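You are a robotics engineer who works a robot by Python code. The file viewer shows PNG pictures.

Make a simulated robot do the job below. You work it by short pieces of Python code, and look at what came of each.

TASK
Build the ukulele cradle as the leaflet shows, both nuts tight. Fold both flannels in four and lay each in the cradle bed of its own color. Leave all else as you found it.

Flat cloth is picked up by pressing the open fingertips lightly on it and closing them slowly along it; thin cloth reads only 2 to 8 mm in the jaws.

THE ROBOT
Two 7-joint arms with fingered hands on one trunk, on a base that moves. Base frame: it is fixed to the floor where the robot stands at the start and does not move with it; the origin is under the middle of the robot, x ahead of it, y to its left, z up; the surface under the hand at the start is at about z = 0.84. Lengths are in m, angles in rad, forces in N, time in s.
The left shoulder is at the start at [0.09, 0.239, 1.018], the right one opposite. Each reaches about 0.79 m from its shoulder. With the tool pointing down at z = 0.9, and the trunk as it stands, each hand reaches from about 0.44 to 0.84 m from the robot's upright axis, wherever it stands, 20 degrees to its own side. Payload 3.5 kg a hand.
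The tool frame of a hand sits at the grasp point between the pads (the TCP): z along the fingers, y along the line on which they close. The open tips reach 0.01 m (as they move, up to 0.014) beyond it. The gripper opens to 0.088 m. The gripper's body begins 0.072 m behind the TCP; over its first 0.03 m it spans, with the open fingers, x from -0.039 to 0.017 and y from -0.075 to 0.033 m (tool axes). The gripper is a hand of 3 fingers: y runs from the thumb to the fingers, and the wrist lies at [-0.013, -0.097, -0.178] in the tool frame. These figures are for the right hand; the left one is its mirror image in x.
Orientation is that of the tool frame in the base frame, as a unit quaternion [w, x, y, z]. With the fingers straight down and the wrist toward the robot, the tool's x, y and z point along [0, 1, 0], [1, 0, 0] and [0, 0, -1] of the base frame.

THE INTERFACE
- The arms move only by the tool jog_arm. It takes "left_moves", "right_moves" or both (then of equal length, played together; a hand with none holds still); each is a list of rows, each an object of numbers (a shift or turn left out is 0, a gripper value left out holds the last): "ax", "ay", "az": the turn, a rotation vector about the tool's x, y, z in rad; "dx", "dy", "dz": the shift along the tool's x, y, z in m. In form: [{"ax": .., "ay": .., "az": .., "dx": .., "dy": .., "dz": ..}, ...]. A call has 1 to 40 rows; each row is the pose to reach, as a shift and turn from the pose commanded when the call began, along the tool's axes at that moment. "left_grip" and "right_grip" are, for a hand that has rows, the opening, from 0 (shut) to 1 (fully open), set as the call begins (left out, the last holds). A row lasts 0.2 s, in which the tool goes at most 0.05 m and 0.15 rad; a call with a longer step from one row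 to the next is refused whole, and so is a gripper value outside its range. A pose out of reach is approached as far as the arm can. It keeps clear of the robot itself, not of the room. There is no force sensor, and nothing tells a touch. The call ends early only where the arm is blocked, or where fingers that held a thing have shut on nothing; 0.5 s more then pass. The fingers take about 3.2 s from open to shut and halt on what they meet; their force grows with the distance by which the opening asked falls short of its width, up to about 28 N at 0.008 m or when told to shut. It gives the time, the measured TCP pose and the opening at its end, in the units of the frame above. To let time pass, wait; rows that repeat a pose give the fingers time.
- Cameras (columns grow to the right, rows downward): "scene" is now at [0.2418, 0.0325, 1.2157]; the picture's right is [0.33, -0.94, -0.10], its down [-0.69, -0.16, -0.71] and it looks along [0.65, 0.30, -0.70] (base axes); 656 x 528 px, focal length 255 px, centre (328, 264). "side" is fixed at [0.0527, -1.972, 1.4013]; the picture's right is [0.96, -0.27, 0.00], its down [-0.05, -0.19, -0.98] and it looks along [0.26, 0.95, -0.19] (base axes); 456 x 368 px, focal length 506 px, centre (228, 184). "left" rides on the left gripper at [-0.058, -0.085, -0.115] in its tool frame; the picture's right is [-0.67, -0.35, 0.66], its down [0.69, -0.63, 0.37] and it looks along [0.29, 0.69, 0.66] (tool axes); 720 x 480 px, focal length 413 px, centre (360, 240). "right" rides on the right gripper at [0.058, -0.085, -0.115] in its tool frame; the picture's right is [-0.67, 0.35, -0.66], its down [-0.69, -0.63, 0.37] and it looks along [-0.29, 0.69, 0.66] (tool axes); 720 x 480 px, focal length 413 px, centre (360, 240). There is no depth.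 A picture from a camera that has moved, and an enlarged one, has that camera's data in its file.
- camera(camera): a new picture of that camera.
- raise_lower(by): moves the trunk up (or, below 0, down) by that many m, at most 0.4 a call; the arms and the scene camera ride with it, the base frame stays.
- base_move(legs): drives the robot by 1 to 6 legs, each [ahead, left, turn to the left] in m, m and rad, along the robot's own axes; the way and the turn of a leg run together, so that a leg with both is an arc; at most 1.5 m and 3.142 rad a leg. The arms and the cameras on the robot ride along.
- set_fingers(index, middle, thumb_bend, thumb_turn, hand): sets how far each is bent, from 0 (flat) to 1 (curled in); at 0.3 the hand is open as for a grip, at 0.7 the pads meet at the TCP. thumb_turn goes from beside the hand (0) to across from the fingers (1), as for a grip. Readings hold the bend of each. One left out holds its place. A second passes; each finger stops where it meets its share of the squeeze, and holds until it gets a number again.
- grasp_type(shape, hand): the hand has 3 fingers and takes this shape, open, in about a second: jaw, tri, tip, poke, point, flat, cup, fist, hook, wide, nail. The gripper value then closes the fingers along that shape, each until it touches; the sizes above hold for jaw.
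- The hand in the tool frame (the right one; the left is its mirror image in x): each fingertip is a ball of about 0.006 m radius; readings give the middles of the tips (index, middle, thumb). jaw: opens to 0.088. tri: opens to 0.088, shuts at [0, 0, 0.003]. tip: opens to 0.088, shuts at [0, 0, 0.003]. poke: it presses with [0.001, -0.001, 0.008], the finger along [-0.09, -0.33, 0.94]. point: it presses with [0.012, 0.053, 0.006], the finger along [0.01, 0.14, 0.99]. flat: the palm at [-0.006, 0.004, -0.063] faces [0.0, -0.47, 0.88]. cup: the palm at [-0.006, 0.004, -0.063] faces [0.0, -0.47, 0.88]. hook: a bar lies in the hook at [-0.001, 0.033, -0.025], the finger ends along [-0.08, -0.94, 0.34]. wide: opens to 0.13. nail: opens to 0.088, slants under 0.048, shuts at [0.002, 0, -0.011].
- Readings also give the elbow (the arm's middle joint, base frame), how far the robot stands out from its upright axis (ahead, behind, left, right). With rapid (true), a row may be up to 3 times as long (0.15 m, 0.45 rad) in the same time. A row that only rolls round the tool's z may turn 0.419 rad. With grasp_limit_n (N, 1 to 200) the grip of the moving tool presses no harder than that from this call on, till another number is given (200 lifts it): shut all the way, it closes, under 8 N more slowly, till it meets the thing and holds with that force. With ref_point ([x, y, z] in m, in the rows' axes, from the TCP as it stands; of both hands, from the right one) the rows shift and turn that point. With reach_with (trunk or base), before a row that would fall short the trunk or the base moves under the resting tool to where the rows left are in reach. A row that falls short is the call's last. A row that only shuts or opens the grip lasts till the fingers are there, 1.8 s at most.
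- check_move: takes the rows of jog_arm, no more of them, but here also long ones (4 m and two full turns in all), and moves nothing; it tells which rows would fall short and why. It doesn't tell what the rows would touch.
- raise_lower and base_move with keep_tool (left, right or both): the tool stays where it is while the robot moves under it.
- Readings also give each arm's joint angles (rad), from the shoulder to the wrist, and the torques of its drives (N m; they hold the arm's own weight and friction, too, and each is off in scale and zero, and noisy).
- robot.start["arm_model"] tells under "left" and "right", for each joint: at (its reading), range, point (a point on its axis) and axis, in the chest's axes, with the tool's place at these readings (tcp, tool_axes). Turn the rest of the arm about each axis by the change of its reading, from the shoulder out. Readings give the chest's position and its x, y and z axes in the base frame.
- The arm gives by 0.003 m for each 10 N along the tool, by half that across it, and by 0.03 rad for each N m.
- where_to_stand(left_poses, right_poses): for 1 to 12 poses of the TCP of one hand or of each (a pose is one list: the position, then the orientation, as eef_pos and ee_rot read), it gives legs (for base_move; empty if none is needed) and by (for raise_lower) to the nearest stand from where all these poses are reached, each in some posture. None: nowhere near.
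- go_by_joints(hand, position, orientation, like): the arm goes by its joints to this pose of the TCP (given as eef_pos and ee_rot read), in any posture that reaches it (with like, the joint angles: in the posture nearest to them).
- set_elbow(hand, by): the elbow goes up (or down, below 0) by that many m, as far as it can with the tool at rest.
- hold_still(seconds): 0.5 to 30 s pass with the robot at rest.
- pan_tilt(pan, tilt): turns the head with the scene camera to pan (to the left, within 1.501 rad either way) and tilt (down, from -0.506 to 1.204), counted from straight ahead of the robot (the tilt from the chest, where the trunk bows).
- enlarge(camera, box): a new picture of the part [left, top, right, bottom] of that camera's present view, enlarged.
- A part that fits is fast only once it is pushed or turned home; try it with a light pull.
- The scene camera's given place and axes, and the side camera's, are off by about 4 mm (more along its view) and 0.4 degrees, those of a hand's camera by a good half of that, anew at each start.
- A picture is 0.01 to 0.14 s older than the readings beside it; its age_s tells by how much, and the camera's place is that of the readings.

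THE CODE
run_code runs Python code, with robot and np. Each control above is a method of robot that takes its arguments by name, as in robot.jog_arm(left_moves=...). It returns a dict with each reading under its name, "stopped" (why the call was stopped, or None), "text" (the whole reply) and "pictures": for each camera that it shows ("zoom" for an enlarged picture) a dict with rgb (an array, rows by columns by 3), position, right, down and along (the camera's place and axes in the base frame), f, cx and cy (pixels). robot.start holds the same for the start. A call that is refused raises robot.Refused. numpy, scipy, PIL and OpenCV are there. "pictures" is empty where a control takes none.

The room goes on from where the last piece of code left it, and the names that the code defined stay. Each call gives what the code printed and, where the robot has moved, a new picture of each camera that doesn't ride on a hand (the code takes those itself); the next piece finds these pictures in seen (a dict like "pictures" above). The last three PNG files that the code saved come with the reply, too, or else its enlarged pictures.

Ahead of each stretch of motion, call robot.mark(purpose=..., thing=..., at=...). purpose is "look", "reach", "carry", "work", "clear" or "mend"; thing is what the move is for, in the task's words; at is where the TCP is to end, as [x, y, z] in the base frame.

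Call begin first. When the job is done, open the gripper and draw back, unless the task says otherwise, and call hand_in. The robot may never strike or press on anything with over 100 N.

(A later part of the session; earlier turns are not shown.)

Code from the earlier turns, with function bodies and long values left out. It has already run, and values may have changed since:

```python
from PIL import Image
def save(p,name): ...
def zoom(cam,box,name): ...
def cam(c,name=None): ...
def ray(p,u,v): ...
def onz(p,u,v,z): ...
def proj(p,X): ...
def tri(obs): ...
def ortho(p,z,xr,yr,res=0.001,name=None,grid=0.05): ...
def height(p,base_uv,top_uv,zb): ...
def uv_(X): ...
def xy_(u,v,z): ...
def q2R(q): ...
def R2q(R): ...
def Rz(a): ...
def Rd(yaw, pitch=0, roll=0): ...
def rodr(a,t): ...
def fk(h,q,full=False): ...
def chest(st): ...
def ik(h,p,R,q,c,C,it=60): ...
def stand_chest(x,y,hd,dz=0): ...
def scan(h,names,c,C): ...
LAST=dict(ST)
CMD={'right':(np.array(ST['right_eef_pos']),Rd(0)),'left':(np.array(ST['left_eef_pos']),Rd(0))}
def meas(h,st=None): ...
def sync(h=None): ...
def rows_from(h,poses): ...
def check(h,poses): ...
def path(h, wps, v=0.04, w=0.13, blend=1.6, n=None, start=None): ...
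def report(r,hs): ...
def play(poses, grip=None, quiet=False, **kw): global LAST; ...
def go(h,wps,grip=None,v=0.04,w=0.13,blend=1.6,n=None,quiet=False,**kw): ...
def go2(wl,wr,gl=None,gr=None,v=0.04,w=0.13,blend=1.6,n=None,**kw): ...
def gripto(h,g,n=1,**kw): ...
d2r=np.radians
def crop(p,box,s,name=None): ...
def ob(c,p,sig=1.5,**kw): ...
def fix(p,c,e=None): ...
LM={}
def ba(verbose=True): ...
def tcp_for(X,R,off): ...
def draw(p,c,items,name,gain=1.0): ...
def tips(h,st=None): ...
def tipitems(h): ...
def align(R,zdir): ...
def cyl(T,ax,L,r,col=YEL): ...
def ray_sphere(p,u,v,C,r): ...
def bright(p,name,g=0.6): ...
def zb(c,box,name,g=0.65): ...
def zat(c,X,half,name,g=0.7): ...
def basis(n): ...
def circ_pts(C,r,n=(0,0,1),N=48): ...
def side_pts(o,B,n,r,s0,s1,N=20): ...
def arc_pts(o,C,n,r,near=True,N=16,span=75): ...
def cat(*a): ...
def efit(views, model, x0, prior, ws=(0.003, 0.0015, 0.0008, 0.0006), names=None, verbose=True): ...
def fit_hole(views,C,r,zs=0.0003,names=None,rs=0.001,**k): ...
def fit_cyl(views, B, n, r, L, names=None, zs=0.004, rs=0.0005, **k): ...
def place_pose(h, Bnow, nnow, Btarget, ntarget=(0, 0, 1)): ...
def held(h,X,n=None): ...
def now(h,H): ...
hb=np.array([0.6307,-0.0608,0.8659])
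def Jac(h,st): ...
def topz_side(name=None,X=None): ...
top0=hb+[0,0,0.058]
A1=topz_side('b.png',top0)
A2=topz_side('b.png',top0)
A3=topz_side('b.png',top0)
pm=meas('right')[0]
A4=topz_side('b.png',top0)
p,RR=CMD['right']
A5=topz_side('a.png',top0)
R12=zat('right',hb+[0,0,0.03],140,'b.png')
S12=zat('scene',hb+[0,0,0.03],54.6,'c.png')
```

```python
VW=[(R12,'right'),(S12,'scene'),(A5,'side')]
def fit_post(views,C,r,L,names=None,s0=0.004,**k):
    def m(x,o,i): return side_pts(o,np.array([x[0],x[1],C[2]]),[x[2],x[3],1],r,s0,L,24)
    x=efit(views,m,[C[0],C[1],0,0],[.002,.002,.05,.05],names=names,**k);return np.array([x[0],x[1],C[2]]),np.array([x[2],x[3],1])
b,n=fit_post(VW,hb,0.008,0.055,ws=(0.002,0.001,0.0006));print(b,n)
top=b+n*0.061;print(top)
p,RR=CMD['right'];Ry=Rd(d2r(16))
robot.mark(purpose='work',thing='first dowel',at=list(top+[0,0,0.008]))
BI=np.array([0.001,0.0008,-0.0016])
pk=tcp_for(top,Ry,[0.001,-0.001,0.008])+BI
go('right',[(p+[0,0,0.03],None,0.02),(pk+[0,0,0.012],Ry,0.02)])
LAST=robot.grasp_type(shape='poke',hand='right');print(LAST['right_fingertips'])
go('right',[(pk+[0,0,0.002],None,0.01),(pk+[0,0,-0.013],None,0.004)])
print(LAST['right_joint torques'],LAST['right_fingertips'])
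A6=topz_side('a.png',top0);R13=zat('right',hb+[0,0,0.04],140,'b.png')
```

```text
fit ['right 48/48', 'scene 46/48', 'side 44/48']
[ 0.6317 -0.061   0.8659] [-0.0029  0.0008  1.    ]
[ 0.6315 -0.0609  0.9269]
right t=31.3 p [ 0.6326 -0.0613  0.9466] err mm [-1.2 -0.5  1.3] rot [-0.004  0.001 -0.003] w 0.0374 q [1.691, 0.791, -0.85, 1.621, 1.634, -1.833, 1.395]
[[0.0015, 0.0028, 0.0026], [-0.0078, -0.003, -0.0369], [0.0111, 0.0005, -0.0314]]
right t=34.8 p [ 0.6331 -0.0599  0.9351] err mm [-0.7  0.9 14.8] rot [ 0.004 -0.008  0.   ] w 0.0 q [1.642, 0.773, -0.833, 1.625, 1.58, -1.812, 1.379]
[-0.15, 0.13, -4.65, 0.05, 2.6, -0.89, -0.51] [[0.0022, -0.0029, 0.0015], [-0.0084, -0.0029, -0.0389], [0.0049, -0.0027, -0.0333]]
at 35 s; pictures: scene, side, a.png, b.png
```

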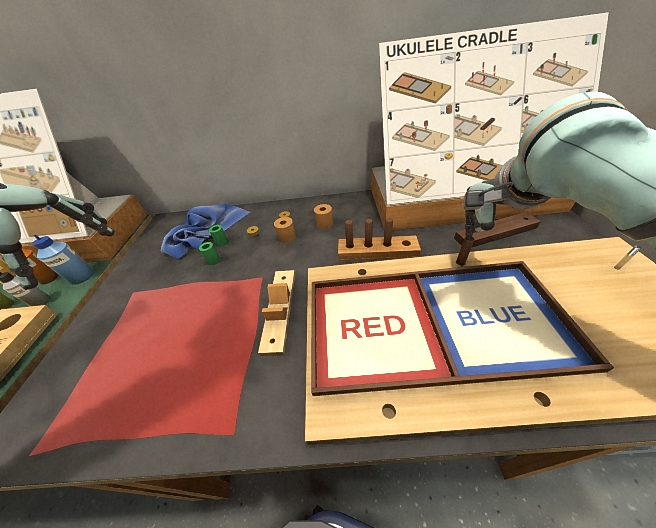

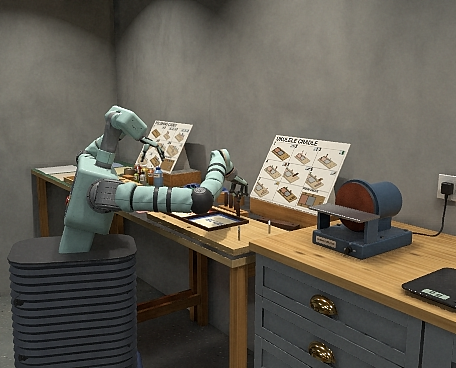

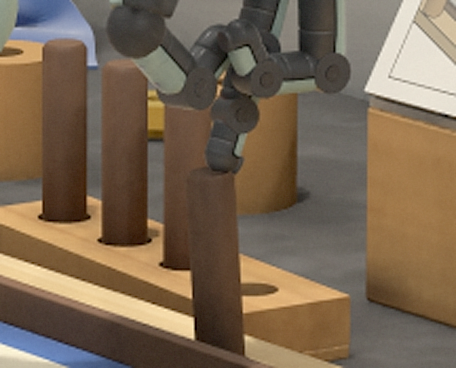

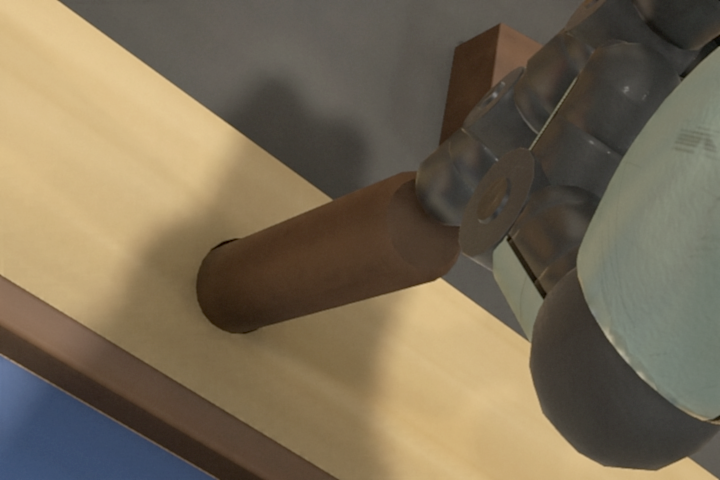

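```python
go('right',[(pk+[0,0,0.010],None,0.008)])
LAST=robot.grasp_type(shape='jaw',hand='right')
Rq=zat('right',hb+[0,0,0.04],140,'b.png');Sq=zat('scene',hb+[0,0,0.03],54.6,'c.png');Aq=topz_side('a.png',top0)
b,n=fit_post([(Rq,'right'),(Sq,'scene'),(Aq,'side')],hb,0.008,0.055,ws=(0.004,0.002,0.001,0.0006));print(b,n)
G=b+n*0.045
g=tcp_for(G,Ry,[-0.0005,0,0.003])+BI
go('right',[(g,Ry,0.008)],grip=0.3)
gripto('right',0,grasp_limit_n=4)
go('right',[(g+[0,0,0.004],None,0.003)])
A7=topz_side('b.png',top0)
Image.fromarray(np.hstack([Aq['rgb'],A7['rgb']])).save('a.png');print(LAST['right_joint torques'],LAST['right_fingertips'])
```

```text
right t=36.3 p [ 0.6331 -0.0614  0.9449] err mm [-0.7 -0.6  1.6] rot [-0.002  0.001 -0.001] w 0.0 q [1.674, 0.782, -0.834, 1.621, 1.621, -1.843, 1.393]
fit ['right 47/48', 'scene 48/48', 'side 48/48']
[ 0.6316 -0.0613  0.8659] [-0.0074  0.0014  1.    ]
right t=39.5 p [ 0.6307 -0.0609  0.9138] err mm [-1.4 -0.9  1.5] rot [-0.004  0.001 -0.001] w 0.0259 q [1.611, 0.778, -0.85, 1.66, 1.55, -1.796, 1.395]
right t=41.0 p [ 0.6307 -0.0608  0.9139] err mm [-1.4 -0.8  1.6] rot [-0.002  0.001 -0.001] w 0.0072 q [1.611, 0.778, -0.85, 1.66, 1.55, -1.796, 1.395]
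right t=42.0 p [ 0.6309 -0.0605  0.9176] err mm [-1.2 -0.5  1.3] rot [-0.002  0.001 -0.001] w 0.0067 q [1.62, 0.778, -0.848, 1.655, 1.56, -1.801, 1.395]
[12.35, 2.96, 4.56, 0.62, -0.21, -0.06, 0.06] [[0.0054, 0.0105, 0.0038], [-0.0086, 0.0089, 0.0046], [-0.0003, -0.0128, 0.0032]]
at 42 s; pictures: scene, side, c.png, b.png, a.png
```

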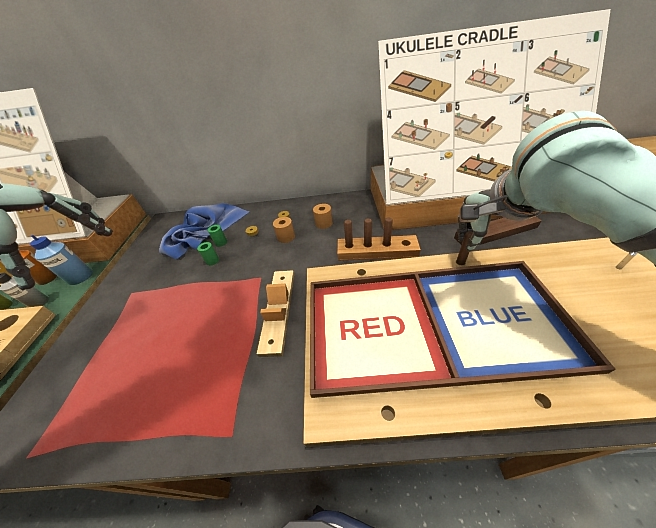

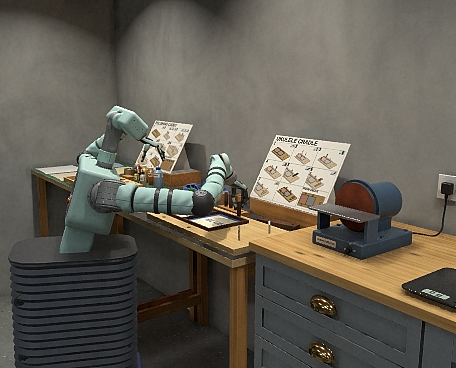

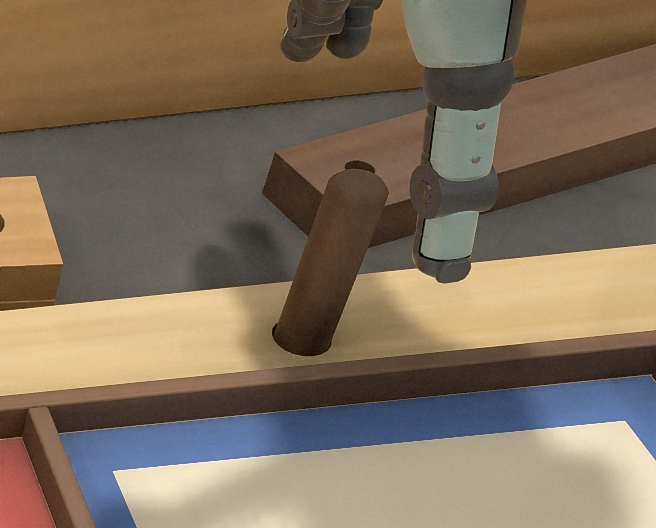

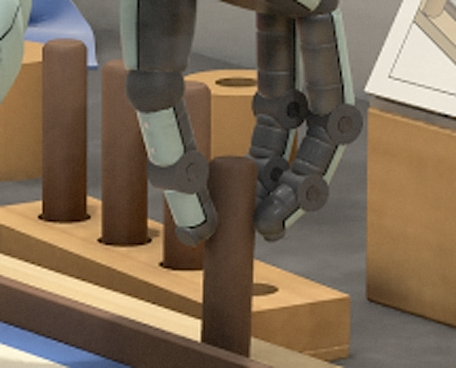

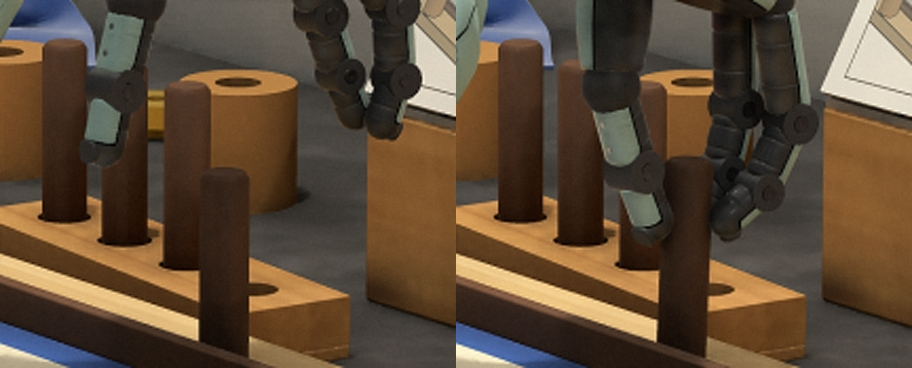

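```python
robot.mark(purpose='work',thing='first dowel',at=list(g))
go('right',[(g+[0,0,-0.0015],None,0.004)],quiet=True)
robot.mark(purpose='clear',thing='first dowel',at=list(g+[0,0,0.04]))
gripto('right',0.38,n=2,quiet=True)
def pick_dowel(name,label,yaw,via=()):
    R=Rd(d2r(yaw));g=tcp_for([*LM[name][:2],0.908],R,[-0.0002,0.0018,0.003])
    robot.mark(purpose='reach',thing=label,at=list(g))
    p=CMD['right'][0]
    go('right',[(np.r_[p[:2],0.95],None,0.02),*via,(g+BI+[0,0,0.042],R,0.04),(g+BI+[0,0,0.028],R,0.015)],grip=0.38)
    Ra=zat('right',LM[name]+[0,0,-0.02],120,'a.png');Sa=zat('scene',LM[name]+[0,0,-0.02],54.6,'b.png')
    b,n=fit_post([(Ra,'right'),(Sa,'scene')],np.r_[LM[name][:2],0.861],0.008,0.058,ws=(0.002,0.001,0.0006),names=['a.png','b.png']);G=b+n*0.047;print('post',b,n,G)
    assert np.linalg.norm(G[:2]-LM[name][:2])<0.003
    err=meas('right')[0]-CMD['right'][0]
    g=tcp_for(G,R,[-0.0002,0.0018,0.003])-err
    go('right',[(g,R,0.01)],grip=0.3)
    gripto('right',0,grasp_limit_n=5);print(LAST['right_fingertips'])
    return held('right',b-n*0.015,n/np.linalg.norm(n))
HD=pick_dowel('d3','second dowel',16)
Ra=zat('right',LM['d3']+[0,0,-0.02],120,'c.png')
```

```text
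right t=46.8 p [0.6582 0.082  0.9389] err mm [-1.2 -0.6  1.5] rot [-0.003  0.002 -0.001] w 0.0322 q [1.869, 0.354, -0.934, 1.136, 1.464, -1.74, 1.354]
fit ['right 48/48', 'scene 43/48']
post [0.6604 0.0811 0.861 ] [ 0.0034 -0.0018  1.    ] [0.6606 0.081  0.908 ]
right t=48.1 p [0.6591 0.0807 0.9104] err mm [-0.9 -0.6  0.9] rot [-0.002  0.001 -0.001] w 0.0271 q [1.815, 0.356, -0.953, 1.166, 1.41, -1.696, 1.356]
right t=49.6 p [0.6589 0.0809 0.9106] err mm [-1.1 -0.4  1.1] rot [-0.002  0.001 -0.001] w 0.0115 q [1.815, 0.356, -0.953, 1.166, 1.41, -1.696, 1.356]
[[0.0046, 0.0119, 0.0031], [-0.01, 0.0092, 0.0027], [-0.0009, -0.0122, 0.002]]
at 50 s; pictures: scene, side, a.png, b.png, c.png
```

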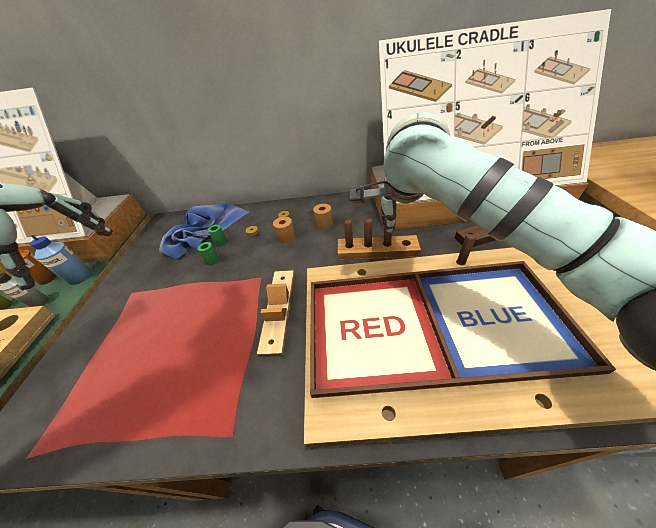

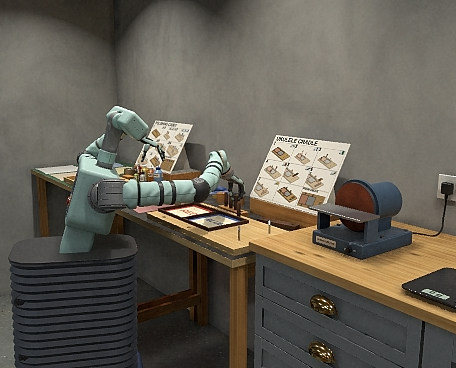

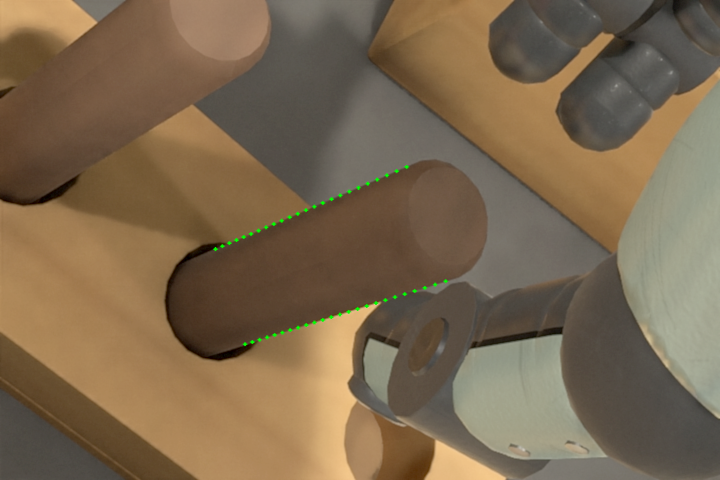

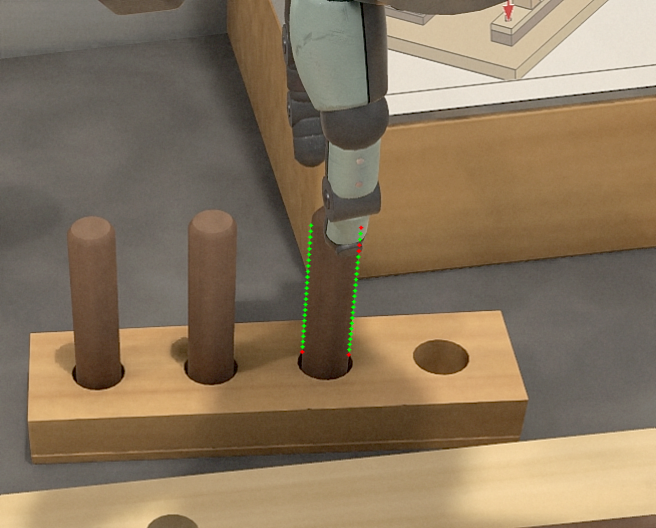

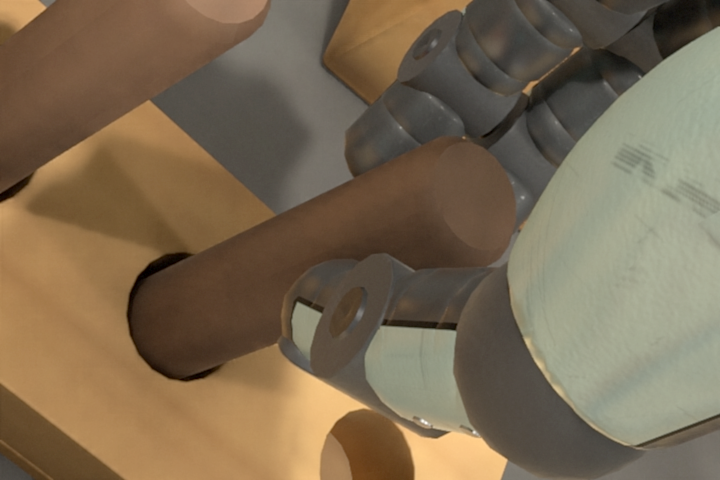

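```python
def carry_dowel(hn,label,yaw,via=(),lift=0.04,use_side=True):
    global HD
    h=LM[hn];R=Rd(d2r(yaw));p=CMD['right'][0]
    t=tcp_for(h+[0,0,0.008],R,HD[0])+BI
    robot.mark(purpose='carry',thing=label,at=list(t-[0,0,0.025]))
    go('right',[(p+[0,0,0.022],None,0.012),(p+[0,0,lift],None,0.02),*via,(t+[0,0,0.016],R,0.035),(t,R,0.008)])
    return look_dowel(hn,use_side)
def look_dowel(hn,use_side=True):
    global HD
    h=LM[hn]
    VW=[(zat('right',h+[0,0,0.03],110,'a.png'),'right'),(zat('scene',h+[0,0,0.03],54.6,'b.png'),'scene')]
    if use_side: VW.append((zat('side',h+[0,0,0.04],25,'c.png'),'side'))
    b,n=now('right',HD)
    Bf,nf,rf=fit_cyl(VW,b,n,0.008,0.045,names=['a.png','b.png','c.png'],ws=(0.003,0.0015,0.0008,0.0006),zs=0.001,rs=0.0001);print('pred',b,n,'fit',Bf,nf,'off',Bf-h)
    HD=held('right',Bf,nf);return Bf,nf
Bf,nf=carry_dowel('hRf','second dowel',16)
```

```text
right t=52.0 p [0.5607 0.1118 0.9382] err mm [-1.  -0.8  1.3] rot [-0.002  0.001 -0.001] w 0.0094 q [1.878, 0.382, -1.004, 1.517, 1.599, -1.969, 1.791]
fit ['right 51/56', 'scene 53/56', 'side 40/56']
pred [0.5622 0.112  0.8736] [ 0.0034 -0.0018  1.    ] fit [0.5627 0.1116 0.8728] [0.0019 0.0154 0.9999] off [ 0.0004 -0.0006  0.0068]
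at 52 s; pictures: scene, side, a.png, b.png, c.png
```

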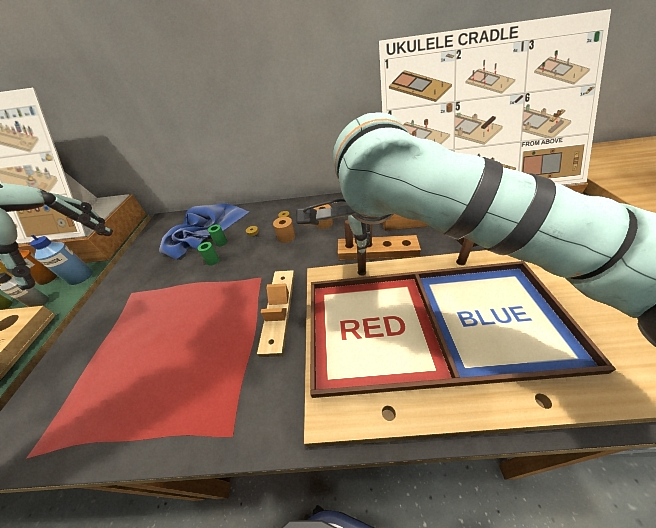

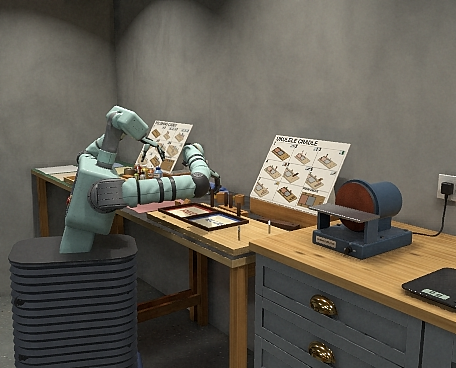

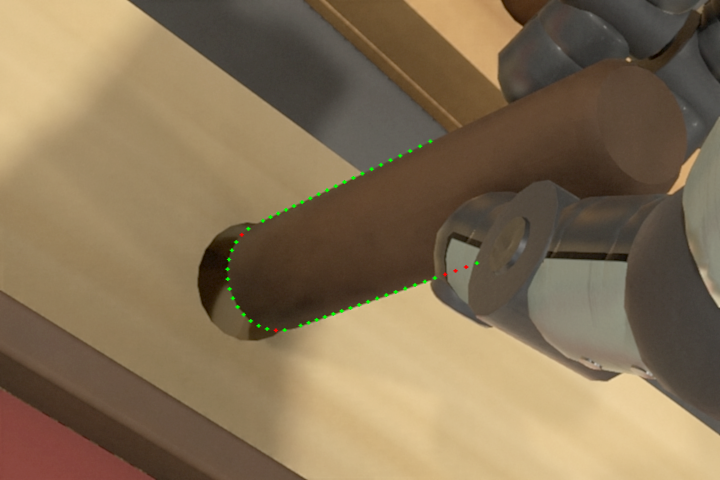

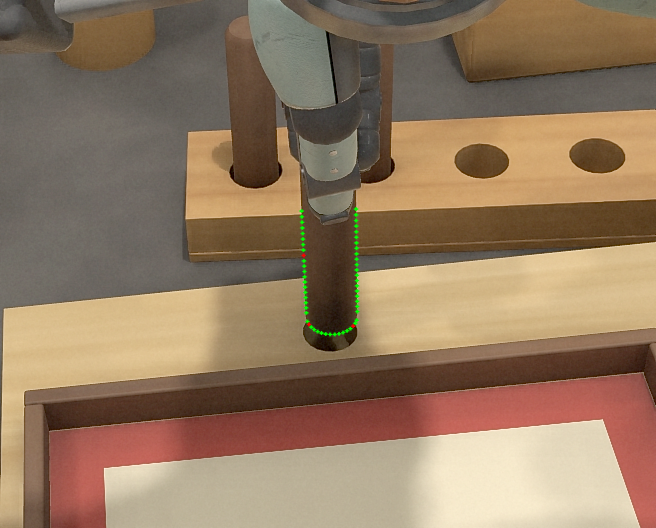

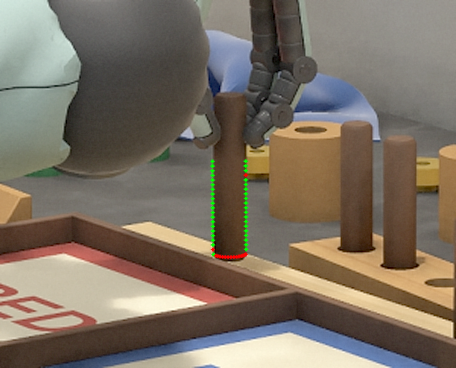

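```python
def insert_dowel(hn,label,Bf,nf):
    h=LM[hn]
    p1,R1_=place_pose('right',Bf,nf,h+[0,0,0.004])
    robot.mark(purpose='work',thing=label,at=list(p1+[0,0,-0.022]))
    go('right',[(p1,R1_,0.004),(p1+[0,0,-0.0235],None,0.006)])
    b,n=now('right',HD);print('bottom circle',b,n,LAST['right_joint torques'])
    return b
b=insert_dowel('hRf','second dowel',Bf,nf)
assert b[2]<0.851
robot.mark(purpose='clear',thing='second dowel',at=list(CMD['right'][0]+[0,0,0.04]))
gripto('right',0.38,n=2,quiet=True)
zat('side',LM['hRf']+[0,0,0.04],25,'a.png');zat('right',LM['hRf']+[0,0,0.03],130,'b.png')
print(LAST['right_elbow'])
def arm_pts(h,q,c,C):
    p,R,P,A=fk(h,q,True);return c+P@C.T
c,C=chest(LAST)
print(arm_pts('right',LAST['right_joint angles'],c,C))
for dz in (0,0.06,0.1):
  for nm in ('d2','d1'):
    q,e=ik('right',[*LM[nm][:2],0.91],Rd(d2r(16)),LAST['right_joint angles'],c+[0,0,dz],C);P=arm_pts('right',q,c+[0,0,dz],C);print(dz,nm,e.round(4),q,P[3],P[5])
```

```text
right t=53.7 p [0.56   0.1113 0.9138] err mm [-1.2 -0.9  3.3] rot [-0.001  0.001  0.   ] w 0.0094 q [1.82, 0.384, -1.021, 1.55, 1.529, -1.922, 1.794]
bottom circle [0.5621 0.1121 0.8484] [-0.0002 -0.0006  1.    ] [10.04, 2.12, 4.1, 0.42, -0.11, -0.05, -0.09]
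[0.427, -0.207, 1.021]
[[ 0.1006 -0.1712  1.0116]
 [ 0.1262 -0.2313  1.0285]
 [ 0.2164 -0.232   1.0242]
 [ 0.4275 -0.2056  1.0216]
 [ 0.4598 -0.1179  1.043 ]
 [ 0.4672  0.0701  1.0918]
 [ 0.4991  0.0797  1.0482]]
0 d2 0.0001 [ 1.8536  0.2369 -0.9539  1.0469  1.3697 -1.6756  1.3582] [ 0.4204 -0.1611  1.0214] [0.5592 0.0815 1.0878]
0 d1 0.0 [ 1.911   0.1257 -0.9696  0.922   1.3527 -1.6468  1.3638] [ 0.4096 -0.1251  1.0291] [0.5479 0.1198 1.0878]
0.06 d2 0.0001 [ 1.7486  0.2203 -1.0001  1.0693  1.2563 -1.5781  1.357 ] [ 0.4185 -0.1656  1.0468] [0.5592 0.0815 1.0878]
0.06 d1 0.0 [ 1.8039  0.1086 -1.0186  0.9466  1.2436 -1.5527  1.3686] [ 0.4089 -0.1294  1.0544] [0.5479 0.1198 1.0878]
0.1 d2 0.0001 [ 1.6848  0.201  -1.0316  1.0557  1.178  -1.5018  1.3452] [ 0.4147 -0.1658  1.0652] [0.5592 0.0815 1.0878]
0.1 d1 0.0 [ 1.7388  0.0871 -1.0494  0.9304  1.1665 -1.4777  1.3579] [ 0.4054 -0.1292  1.0727] [0.5479 0.1198 1.0878]
at 55 s; pictures: scene, side, a.png, b.png
```

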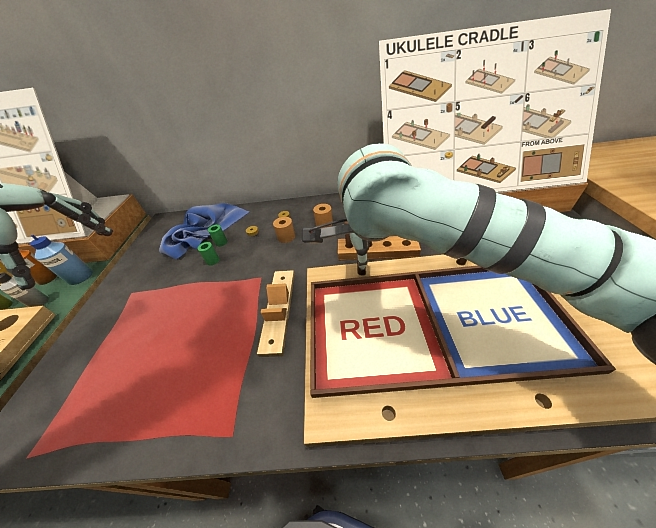

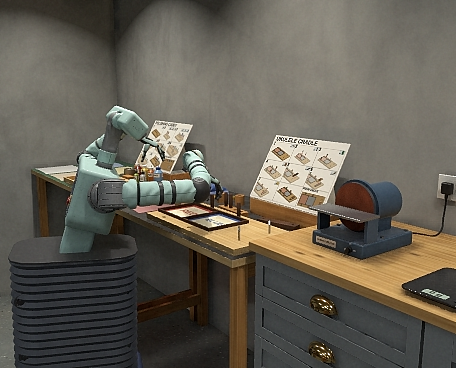

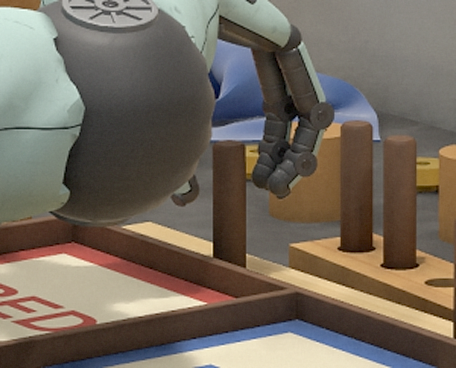

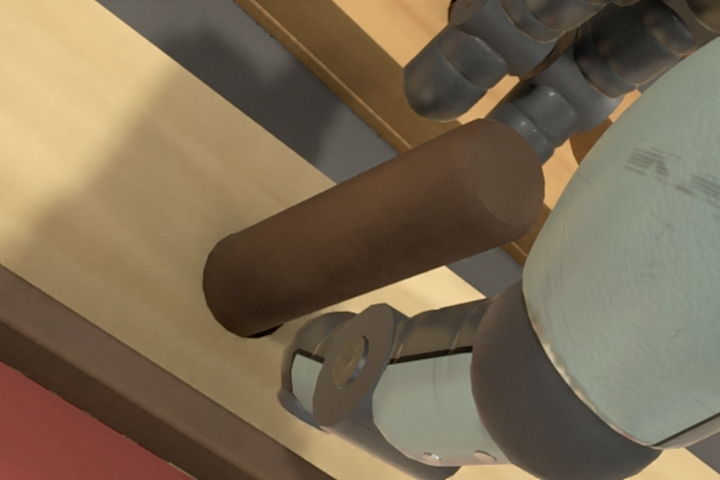

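```python
LM['d2']=LM['d2']+[0.0002,-0.0005,0]
HD=pick_dowel('d2','third dowel',16)
for yy in (55,70):
    R=Rd(d2r(yy));t=tcp_for(LM['hRn']+[0,0,0.008],R,HD[0])
    wp=[(CMD['right'][0]+[0,0,0.04],None),((0.53,0.045,0.965),Rd(d2r(30))),(t+[0,0,0.016],R),(t-[0,0,0.025],R)]
    ps=path('right',wp);print(len(ps),check('right',ps))
    q=LAST['right_joint angles']
    for p_,R_ in ps: q,e=ik('right',p_,R_,q,c,C)
    print(q,e,arm_pts('right',q,c,C)[[3,5]])
```

```text
right t=56.9 p [0.6475 0.1198 0.9392] err mm [-0.9 -0.6  1.8] rot [0.005 0.004 0.   ] w 0.0317 q [1.911, 0.257, -0.942, 1.051, 1.44, -1.728, 1.377]
fit ['right 47/48', 'scene 47/48']
post [0.6492 0.1195 0.861 ] [ 0.0024 -0.0011  1.    ] [0.6493 0.1194 0.908 ]
right t=58.2 p [0.6474 0.1194 0.9113] err mm [-1.  -0.3  2.1] rot [0.006 0.001 0.   ] w 0.0269 q [1.859, 0.257, -0.965, 1.086, 1.389, -1.688, 1.388]
right t=59.9 p [0.6473 0.1193 0.9113] err mm [-1.1 -0.4  2.1] rot [0.006 0.001 0.   ] w 0.0091 q [1.859, 0.257, -0.965, 1.086, 1.389, -1.688, 1.388]
[[0.0056, 0.0105, 0.0042], [-0.0095, 0.008, 0.0032], [0.0002, -0.014, 0.0025]]
13 every row is in reach
right fingertips at the last pose, as now bent (base frame): [[0.338, 0.034, 0.912], [0.348, 0.025, 0.913], [0.328, 0.012, 0.914]]
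[ 1.6672  0.6855 -0.8802  2.4789  1.8113 -1.9215  1.7245] 1.466943978742123e-06 [[ 0.4183 -0.3071  1.007 ]
 [ 0.292  -0.0634  1.092 ]]
13 every row is in reach
right fingertips at the last pose, as now bent (base frame): [[0.335, 0.034, 0.912], [0.348, 0.027, 0.913], [0.332, 0.01, 0.914]]
[ 1.5366  0.6654 -0.7644  2.4305  1.8628 -1.8532  1.329 ] 1.4299793776979989e-06 [[ 0.4115 -0.3147  0.9703]
 [ 0.3163 -0.0725  1.092 ]]
at 60 s; pictures: scene, side, a.png, b.png
```

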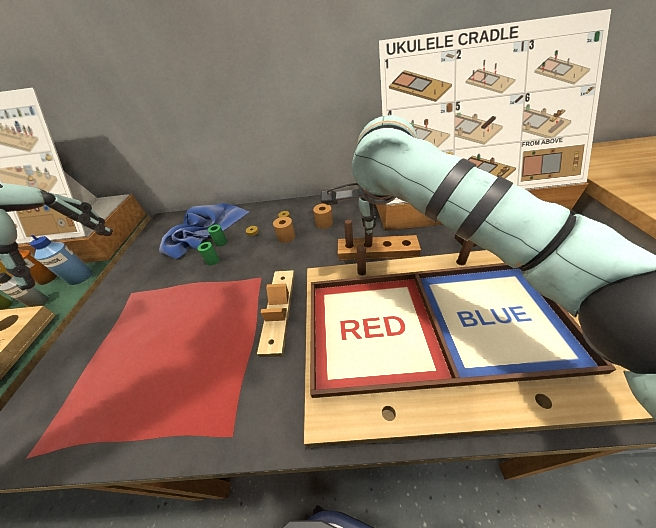

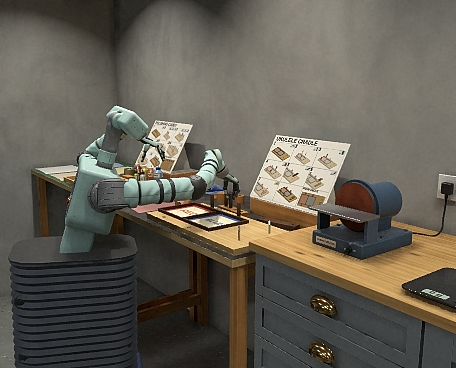

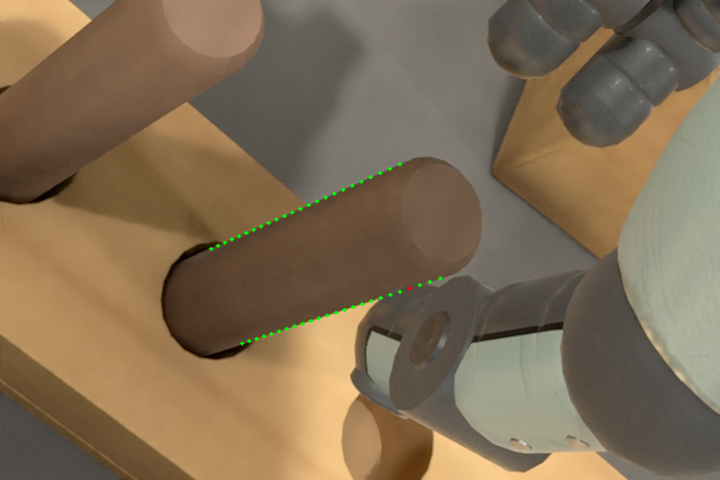

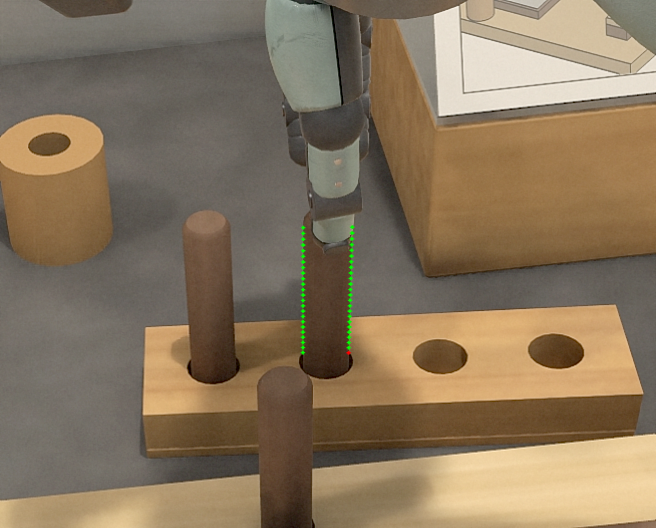

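```python
Bf,nf=carry_dowel('hRn','third dowel',60,via=[((0.60,0.055,0.972),Rd(d2r(22)),0.035),((0.36,0.025,0.972),Rd(d2r(57)),0.04)],lift=0.045)
print(LAST['right_elbow'])
```

```text
right t=63.6 p [0.3374 0.0235 0.9393] err mm [-0.9 -0.4  1.7] rot [ 0.     0.    -0.002] w 0.0067 q [1.717, 0.703, -0.808, 2.443, 1.915, -1.881, 1.611]
fit ['right 52/56', 'scene 26/56', 'side 33/56']
pred [0.3389 0.0247 0.874 ] [-0.0019  0.0043  1.    ] fit [0.3399 0.0239 0.8699] [-0.0166  0.0276  0.9995] off [ 0.0011 -0.0004  0.004 ]
[0.418, -0.31, 1.024]
at 64 s; pictures: scene, side, a.png, b.png, c.png
```

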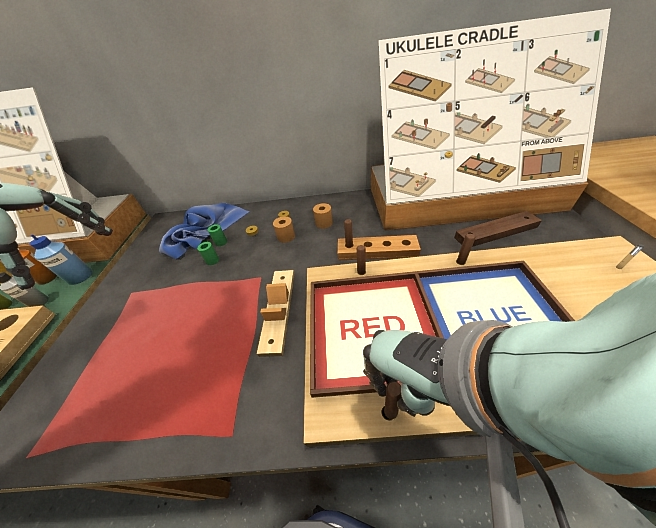

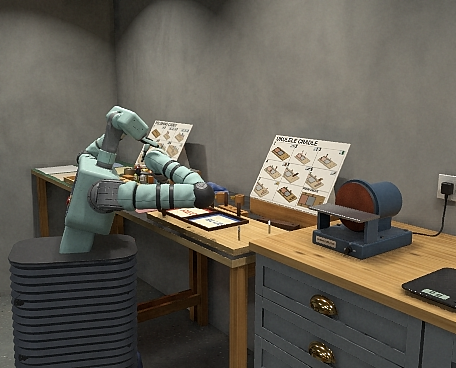

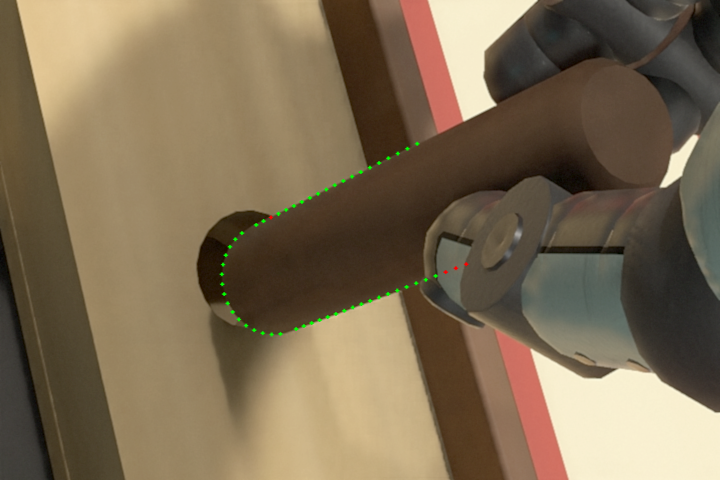

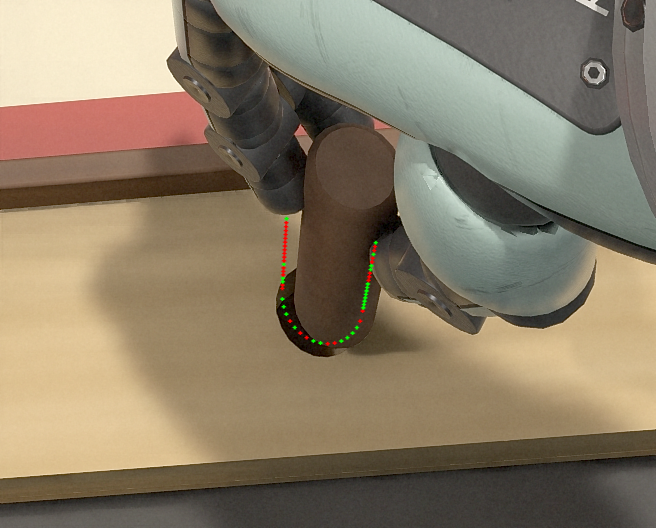

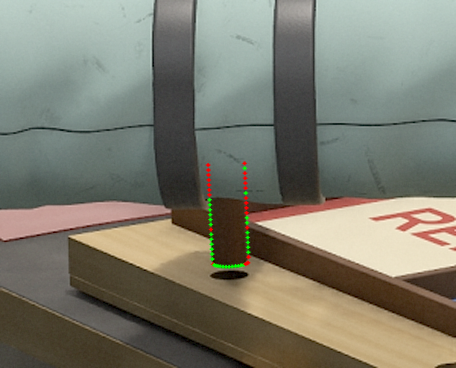

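```python
h=LM['hRn']
Ra=zat('right',h+[0,0,0.03],110,'a.png');Sa=zat('scene',h+[0,0,0.03],54.6,'b.png');Da=zat('side',h+[0,0,0.04],25,'c.png')
Tt,e=tri([(fix(Ra,'right'),628,122),(fix(Sa,'scene'),353,166)]);print(Tt,e)
Bb,e=tri([(fix(Ra,'right'),272,277),(fix(Sa,'scene'),335,305),(fix(Da,'side'),230,262)]);print(Bb,e,np.linalg.norm(Tt-Bb))
VW=[(Ra,'right'),(Sa,'scene')]
Bf,nf,rf=fit_cyl(VW,Bb,Tt-Bb,0.008,0.045,names=['a.png','b.png'],ws=(0.0012,0.0008,0.0006),zs=0.001,rs=0.0001);print(Bf,nf,now('right',HD))
for v_ in VW+[(Da,'side')]: print(proj(fix(*v_),h))
print(fit_hole(VW[:1],h,0.0085,rs=0.00005,ws=(0.0015,0.0008,0.0006),names=['c.png']),fit_hole(VW[1:2],h,0.0085,rs=0.00005,ws=(0.0015,0.0008,0.0006),names=['d.png']))
```

```text
[0.3364 0.0244 0.9529] [0.0006 0.0006]
[0.3393 0.0225 0.8709] [0.0013 0.0012 0.0003] 0.08208721376132512
fit ['right 52/56', 'scene 46/56']
[0.335  0.0217 0.8794] [-0.0201  0.0231  0.9995] (array([0.3399, 0.0239, 0.8699]), array([-0.0166,  0.0276,  0.9995]))
[253.0747 279.6199]
[318.3497 310.1852]
[228.202  271.1749]
fit ['right 31/48']
fit ['scene 31/48']
(array([0.3384, 0.0259, 0.8659]), np.float64(0.008610071176293047)) (array([0.3388, 0.0243, 0.8659]), np.float64(0.008512475135888146))
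at 64 s; pictures: b.png, c.png, d.png
```

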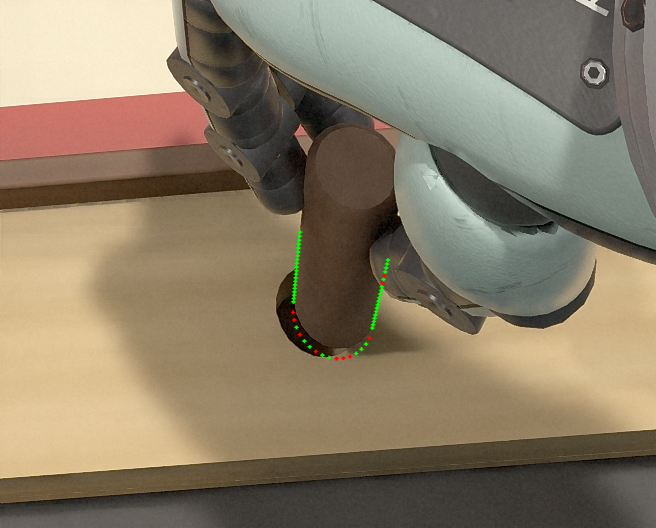

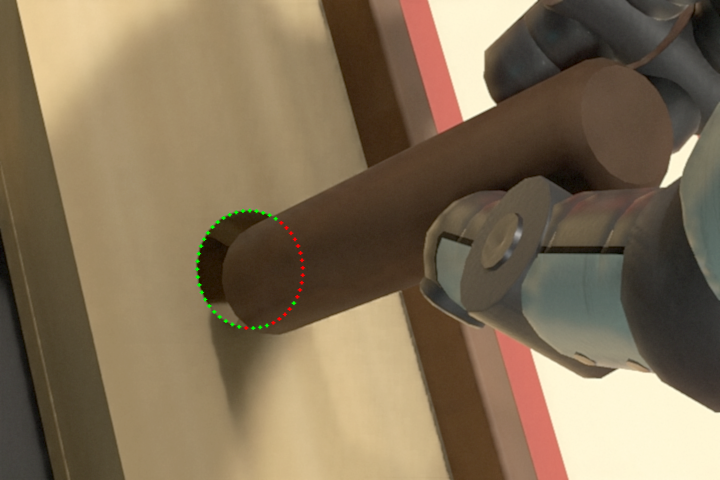

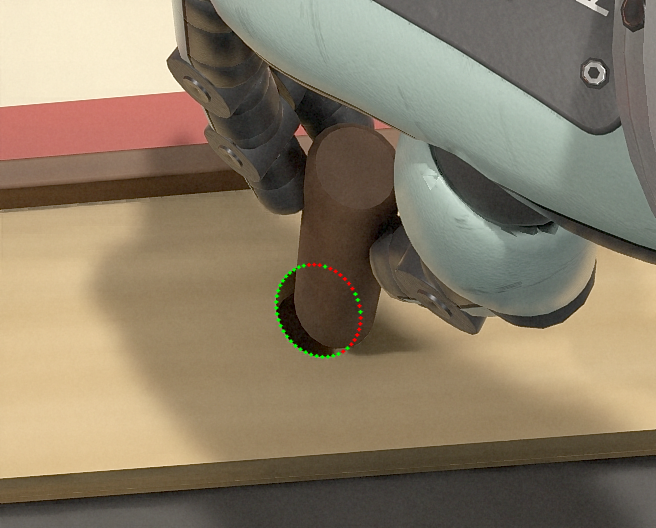

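```python
def shiftpic(p,d): q=dict(p);q['position']=p['position']+np.array(d);return q
def anchor(p,c,h,r,**k):
    C,_=fit_hole([(p,c)],h,r,zs=0.00001,rs=0.00003,ws=(0.0025,0.0012,0.0006),verbose=False,**k);print('anchor',c,C-h);return shiftpic(p,h-C)
def look_dowel(hn,use_side=False,init=None):
    global HD
    h=LM[hn]
    VW=[(anchor(zat('right',h+[0,0,0.03],110,'a.png'),'right',h,0.0085),'right'),(anchor(zat('scene',h+[0,0,0.03],54.6,'b.png'),'scene',h,0.0085),'scene')]
    b,n=init or now('right',HD)
    Bf,nf,rf=fit_cyl(VW,b,n,0.008,0.045,names=['a.png','b.png'],ws=(0.004,0.002,0.001,0.0006) if init is None else (0.0015,0.0008,0.0006),zs=0.0001,rs=0.00005);print('pred',b,n,'fit',Bf,nf,'off',Bf-h)
    HD=held('right',Bf,nf);return Bf,nf
Bf,nf=look_dowel('hRn',init=(np.array([0.3388,0.0212,0.8732]),np.array([-0.02,0.025,1])))
```

```text
anchor right [-0.0005  0.0016  0.    ]
anchor scene [0.0001 0.     0.    ]
fit ['right 52/56', 'scene 53/56']
pred [0.3388 0.0212 0.8732] [-0.02   0.025  1.   ] fit [0.3387 0.0215 0.8733] [-0.0217  0.0233  0.9995] off [-0.     -0.0027  0.0074]
at 64 s; pictures: a.png, b.png
```

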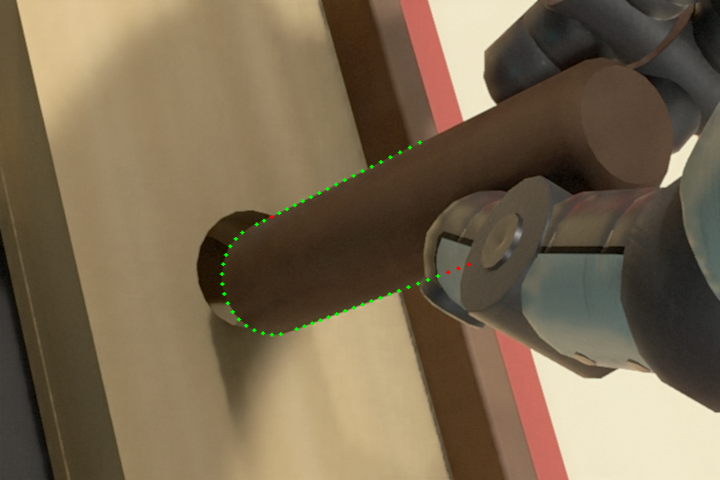

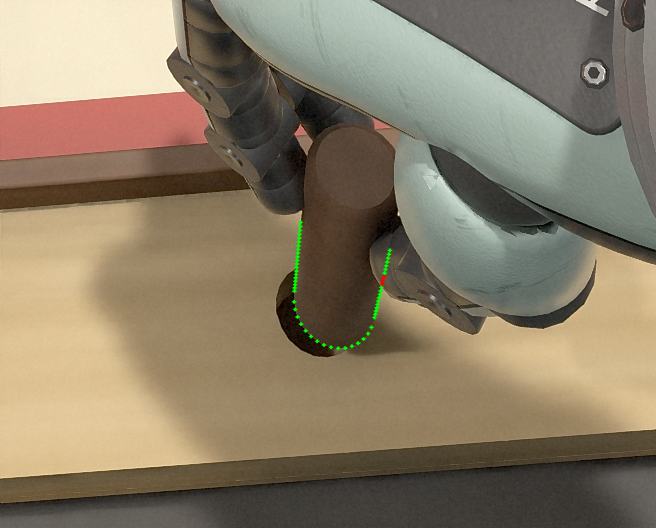

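```python
ob('right',Ra,2,hRn=(250.5,269));ob('side',Da,1.5,hRn=(229,275));ob('scene',Sa,1.5,hRn=(318.5,310.5))
b=insert_dowel('hRn','third dowel',Bf,nf)
assert b[2]<0.8505
robot.mark(purpose='clear',thing='third dowel',at=list(CMD['right'][0]+[0,0,0.04]))
gripto('right',0.38,n=2,quiet=True)
zat('right',LM['hRn']+[0,0,0.03],130,'c.png')
LM['d1']=LM['d1']+[0.0002,-0.0005,0]
HD=pick_dowel('d1','fourth dowel',14,via=[((0.40,0.05,0.965),Rd(d2r(50)),0.04),((0.58,0.14,0.965),Rd(d2r(20)),0.04)])
for yy in (40,55):
    R=Rd(d2r(yy));t=tcp_for(LM['hBn']+[0,0,0.008],R,HD[0])
    wp=[(CMD['right'][0]+[0,0,0.045],None),((0.635,0.06,0.972),Rd(d2r(20))),(t+[0,0,0.03],R),(t-[0,0,0.025],R)]
    ps=path('right',wp);print(len(ps),check('right',ps))
    q=LAST['right_joint angles']
    for p_,R_ in ps: q,e=ik('right',p_,R_,q,c,C)
    print(q,e,arm_pts('right',q,c,C)[[3,5]])
```

```text
right t=65.4 p [0.3388 0.025  0.9139] err mm [-1.  -0.1  3.2] rot [ 0.001  0.001 -0.002] w 0.0072 q [1.602, 0.681, -0.822, 2.463, 1.815, -1.874, 1.58]
bottom circle [0.3387 0.0247 0.8479] [ 0.0006 -0.0013  1.    ] [8.1, 1.79, 2.99, -0.11, -0.07, -0.07, 0.0]
right t=70.2 p [0.6361 0.1588 0.9392] err mm [-0.8  0.   1.8] rot [-0.003 -0.    -0.001] w 0.0307 q [1.988, 0.141, -0.986, 0.915, 1.433, -1.705, 1.422]
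fit ['right 43/48', 'scene 46/48']
post [0.6378 0.1577 0.861 ] [-0.0023 -0.0007  1.    ] [0.6377 0.1577 0.908 ]
right t=71.5 p [0.6357 0.1573 0.9109] err mm [-1.  -0.1  1.7] rot [-0.001 -0.002  0.002] w 0.0259 q [1.93, 0.147, -1.011, 0.962, 1.386, -1.672, 1.442]
right t=73.2 p [0.6357 0.1574 0.9112] err mm [-1. -0.  2.] rot [ 0.    -0.003  0.002] w 0.0058 q [1.93, 0.147, -1.011, 0.96, 1.388, -1.672, 1.442]
[[0.0064, 0.0088, 0.0039], [-0.01, 0.0079, 0.0029], [0.0005, -0.0143, 0.0027]]
15 every row is in reach
right fingertips at the last pose, as now bent (base frame): [[0.407, -0.139, 0.911], [0.417, -0.152, 0.912], [0.393, -0.158, 0.912]]
[ 1.0067  0.6802 -0.0226  2.4833  2.4836 -2.8323  1.8247] 0.010026262381711408 [[ 0.3329 -0.3793  0.8559]
 [ 0.3502 -0.2213  1.0952]]
15 every row is in reach
right fingertips at the last pose, as now bent (base frame): [[0.405, -0.139, 0.911], [0.417, -0.149, 0.912], [0.396, -0.161, 0.912]]
[ 1.0513  1.2695 -0.2852  2.4559  2.0311 -1.6403  0.8849] 9.720601007427082e-07 [[ 0.2829 -0.4874  0.9756]
 [ 0.3603 -0.2364  1.0919]]
at 73 s; pictures: scene, side, c.png, a.png, b.png
```

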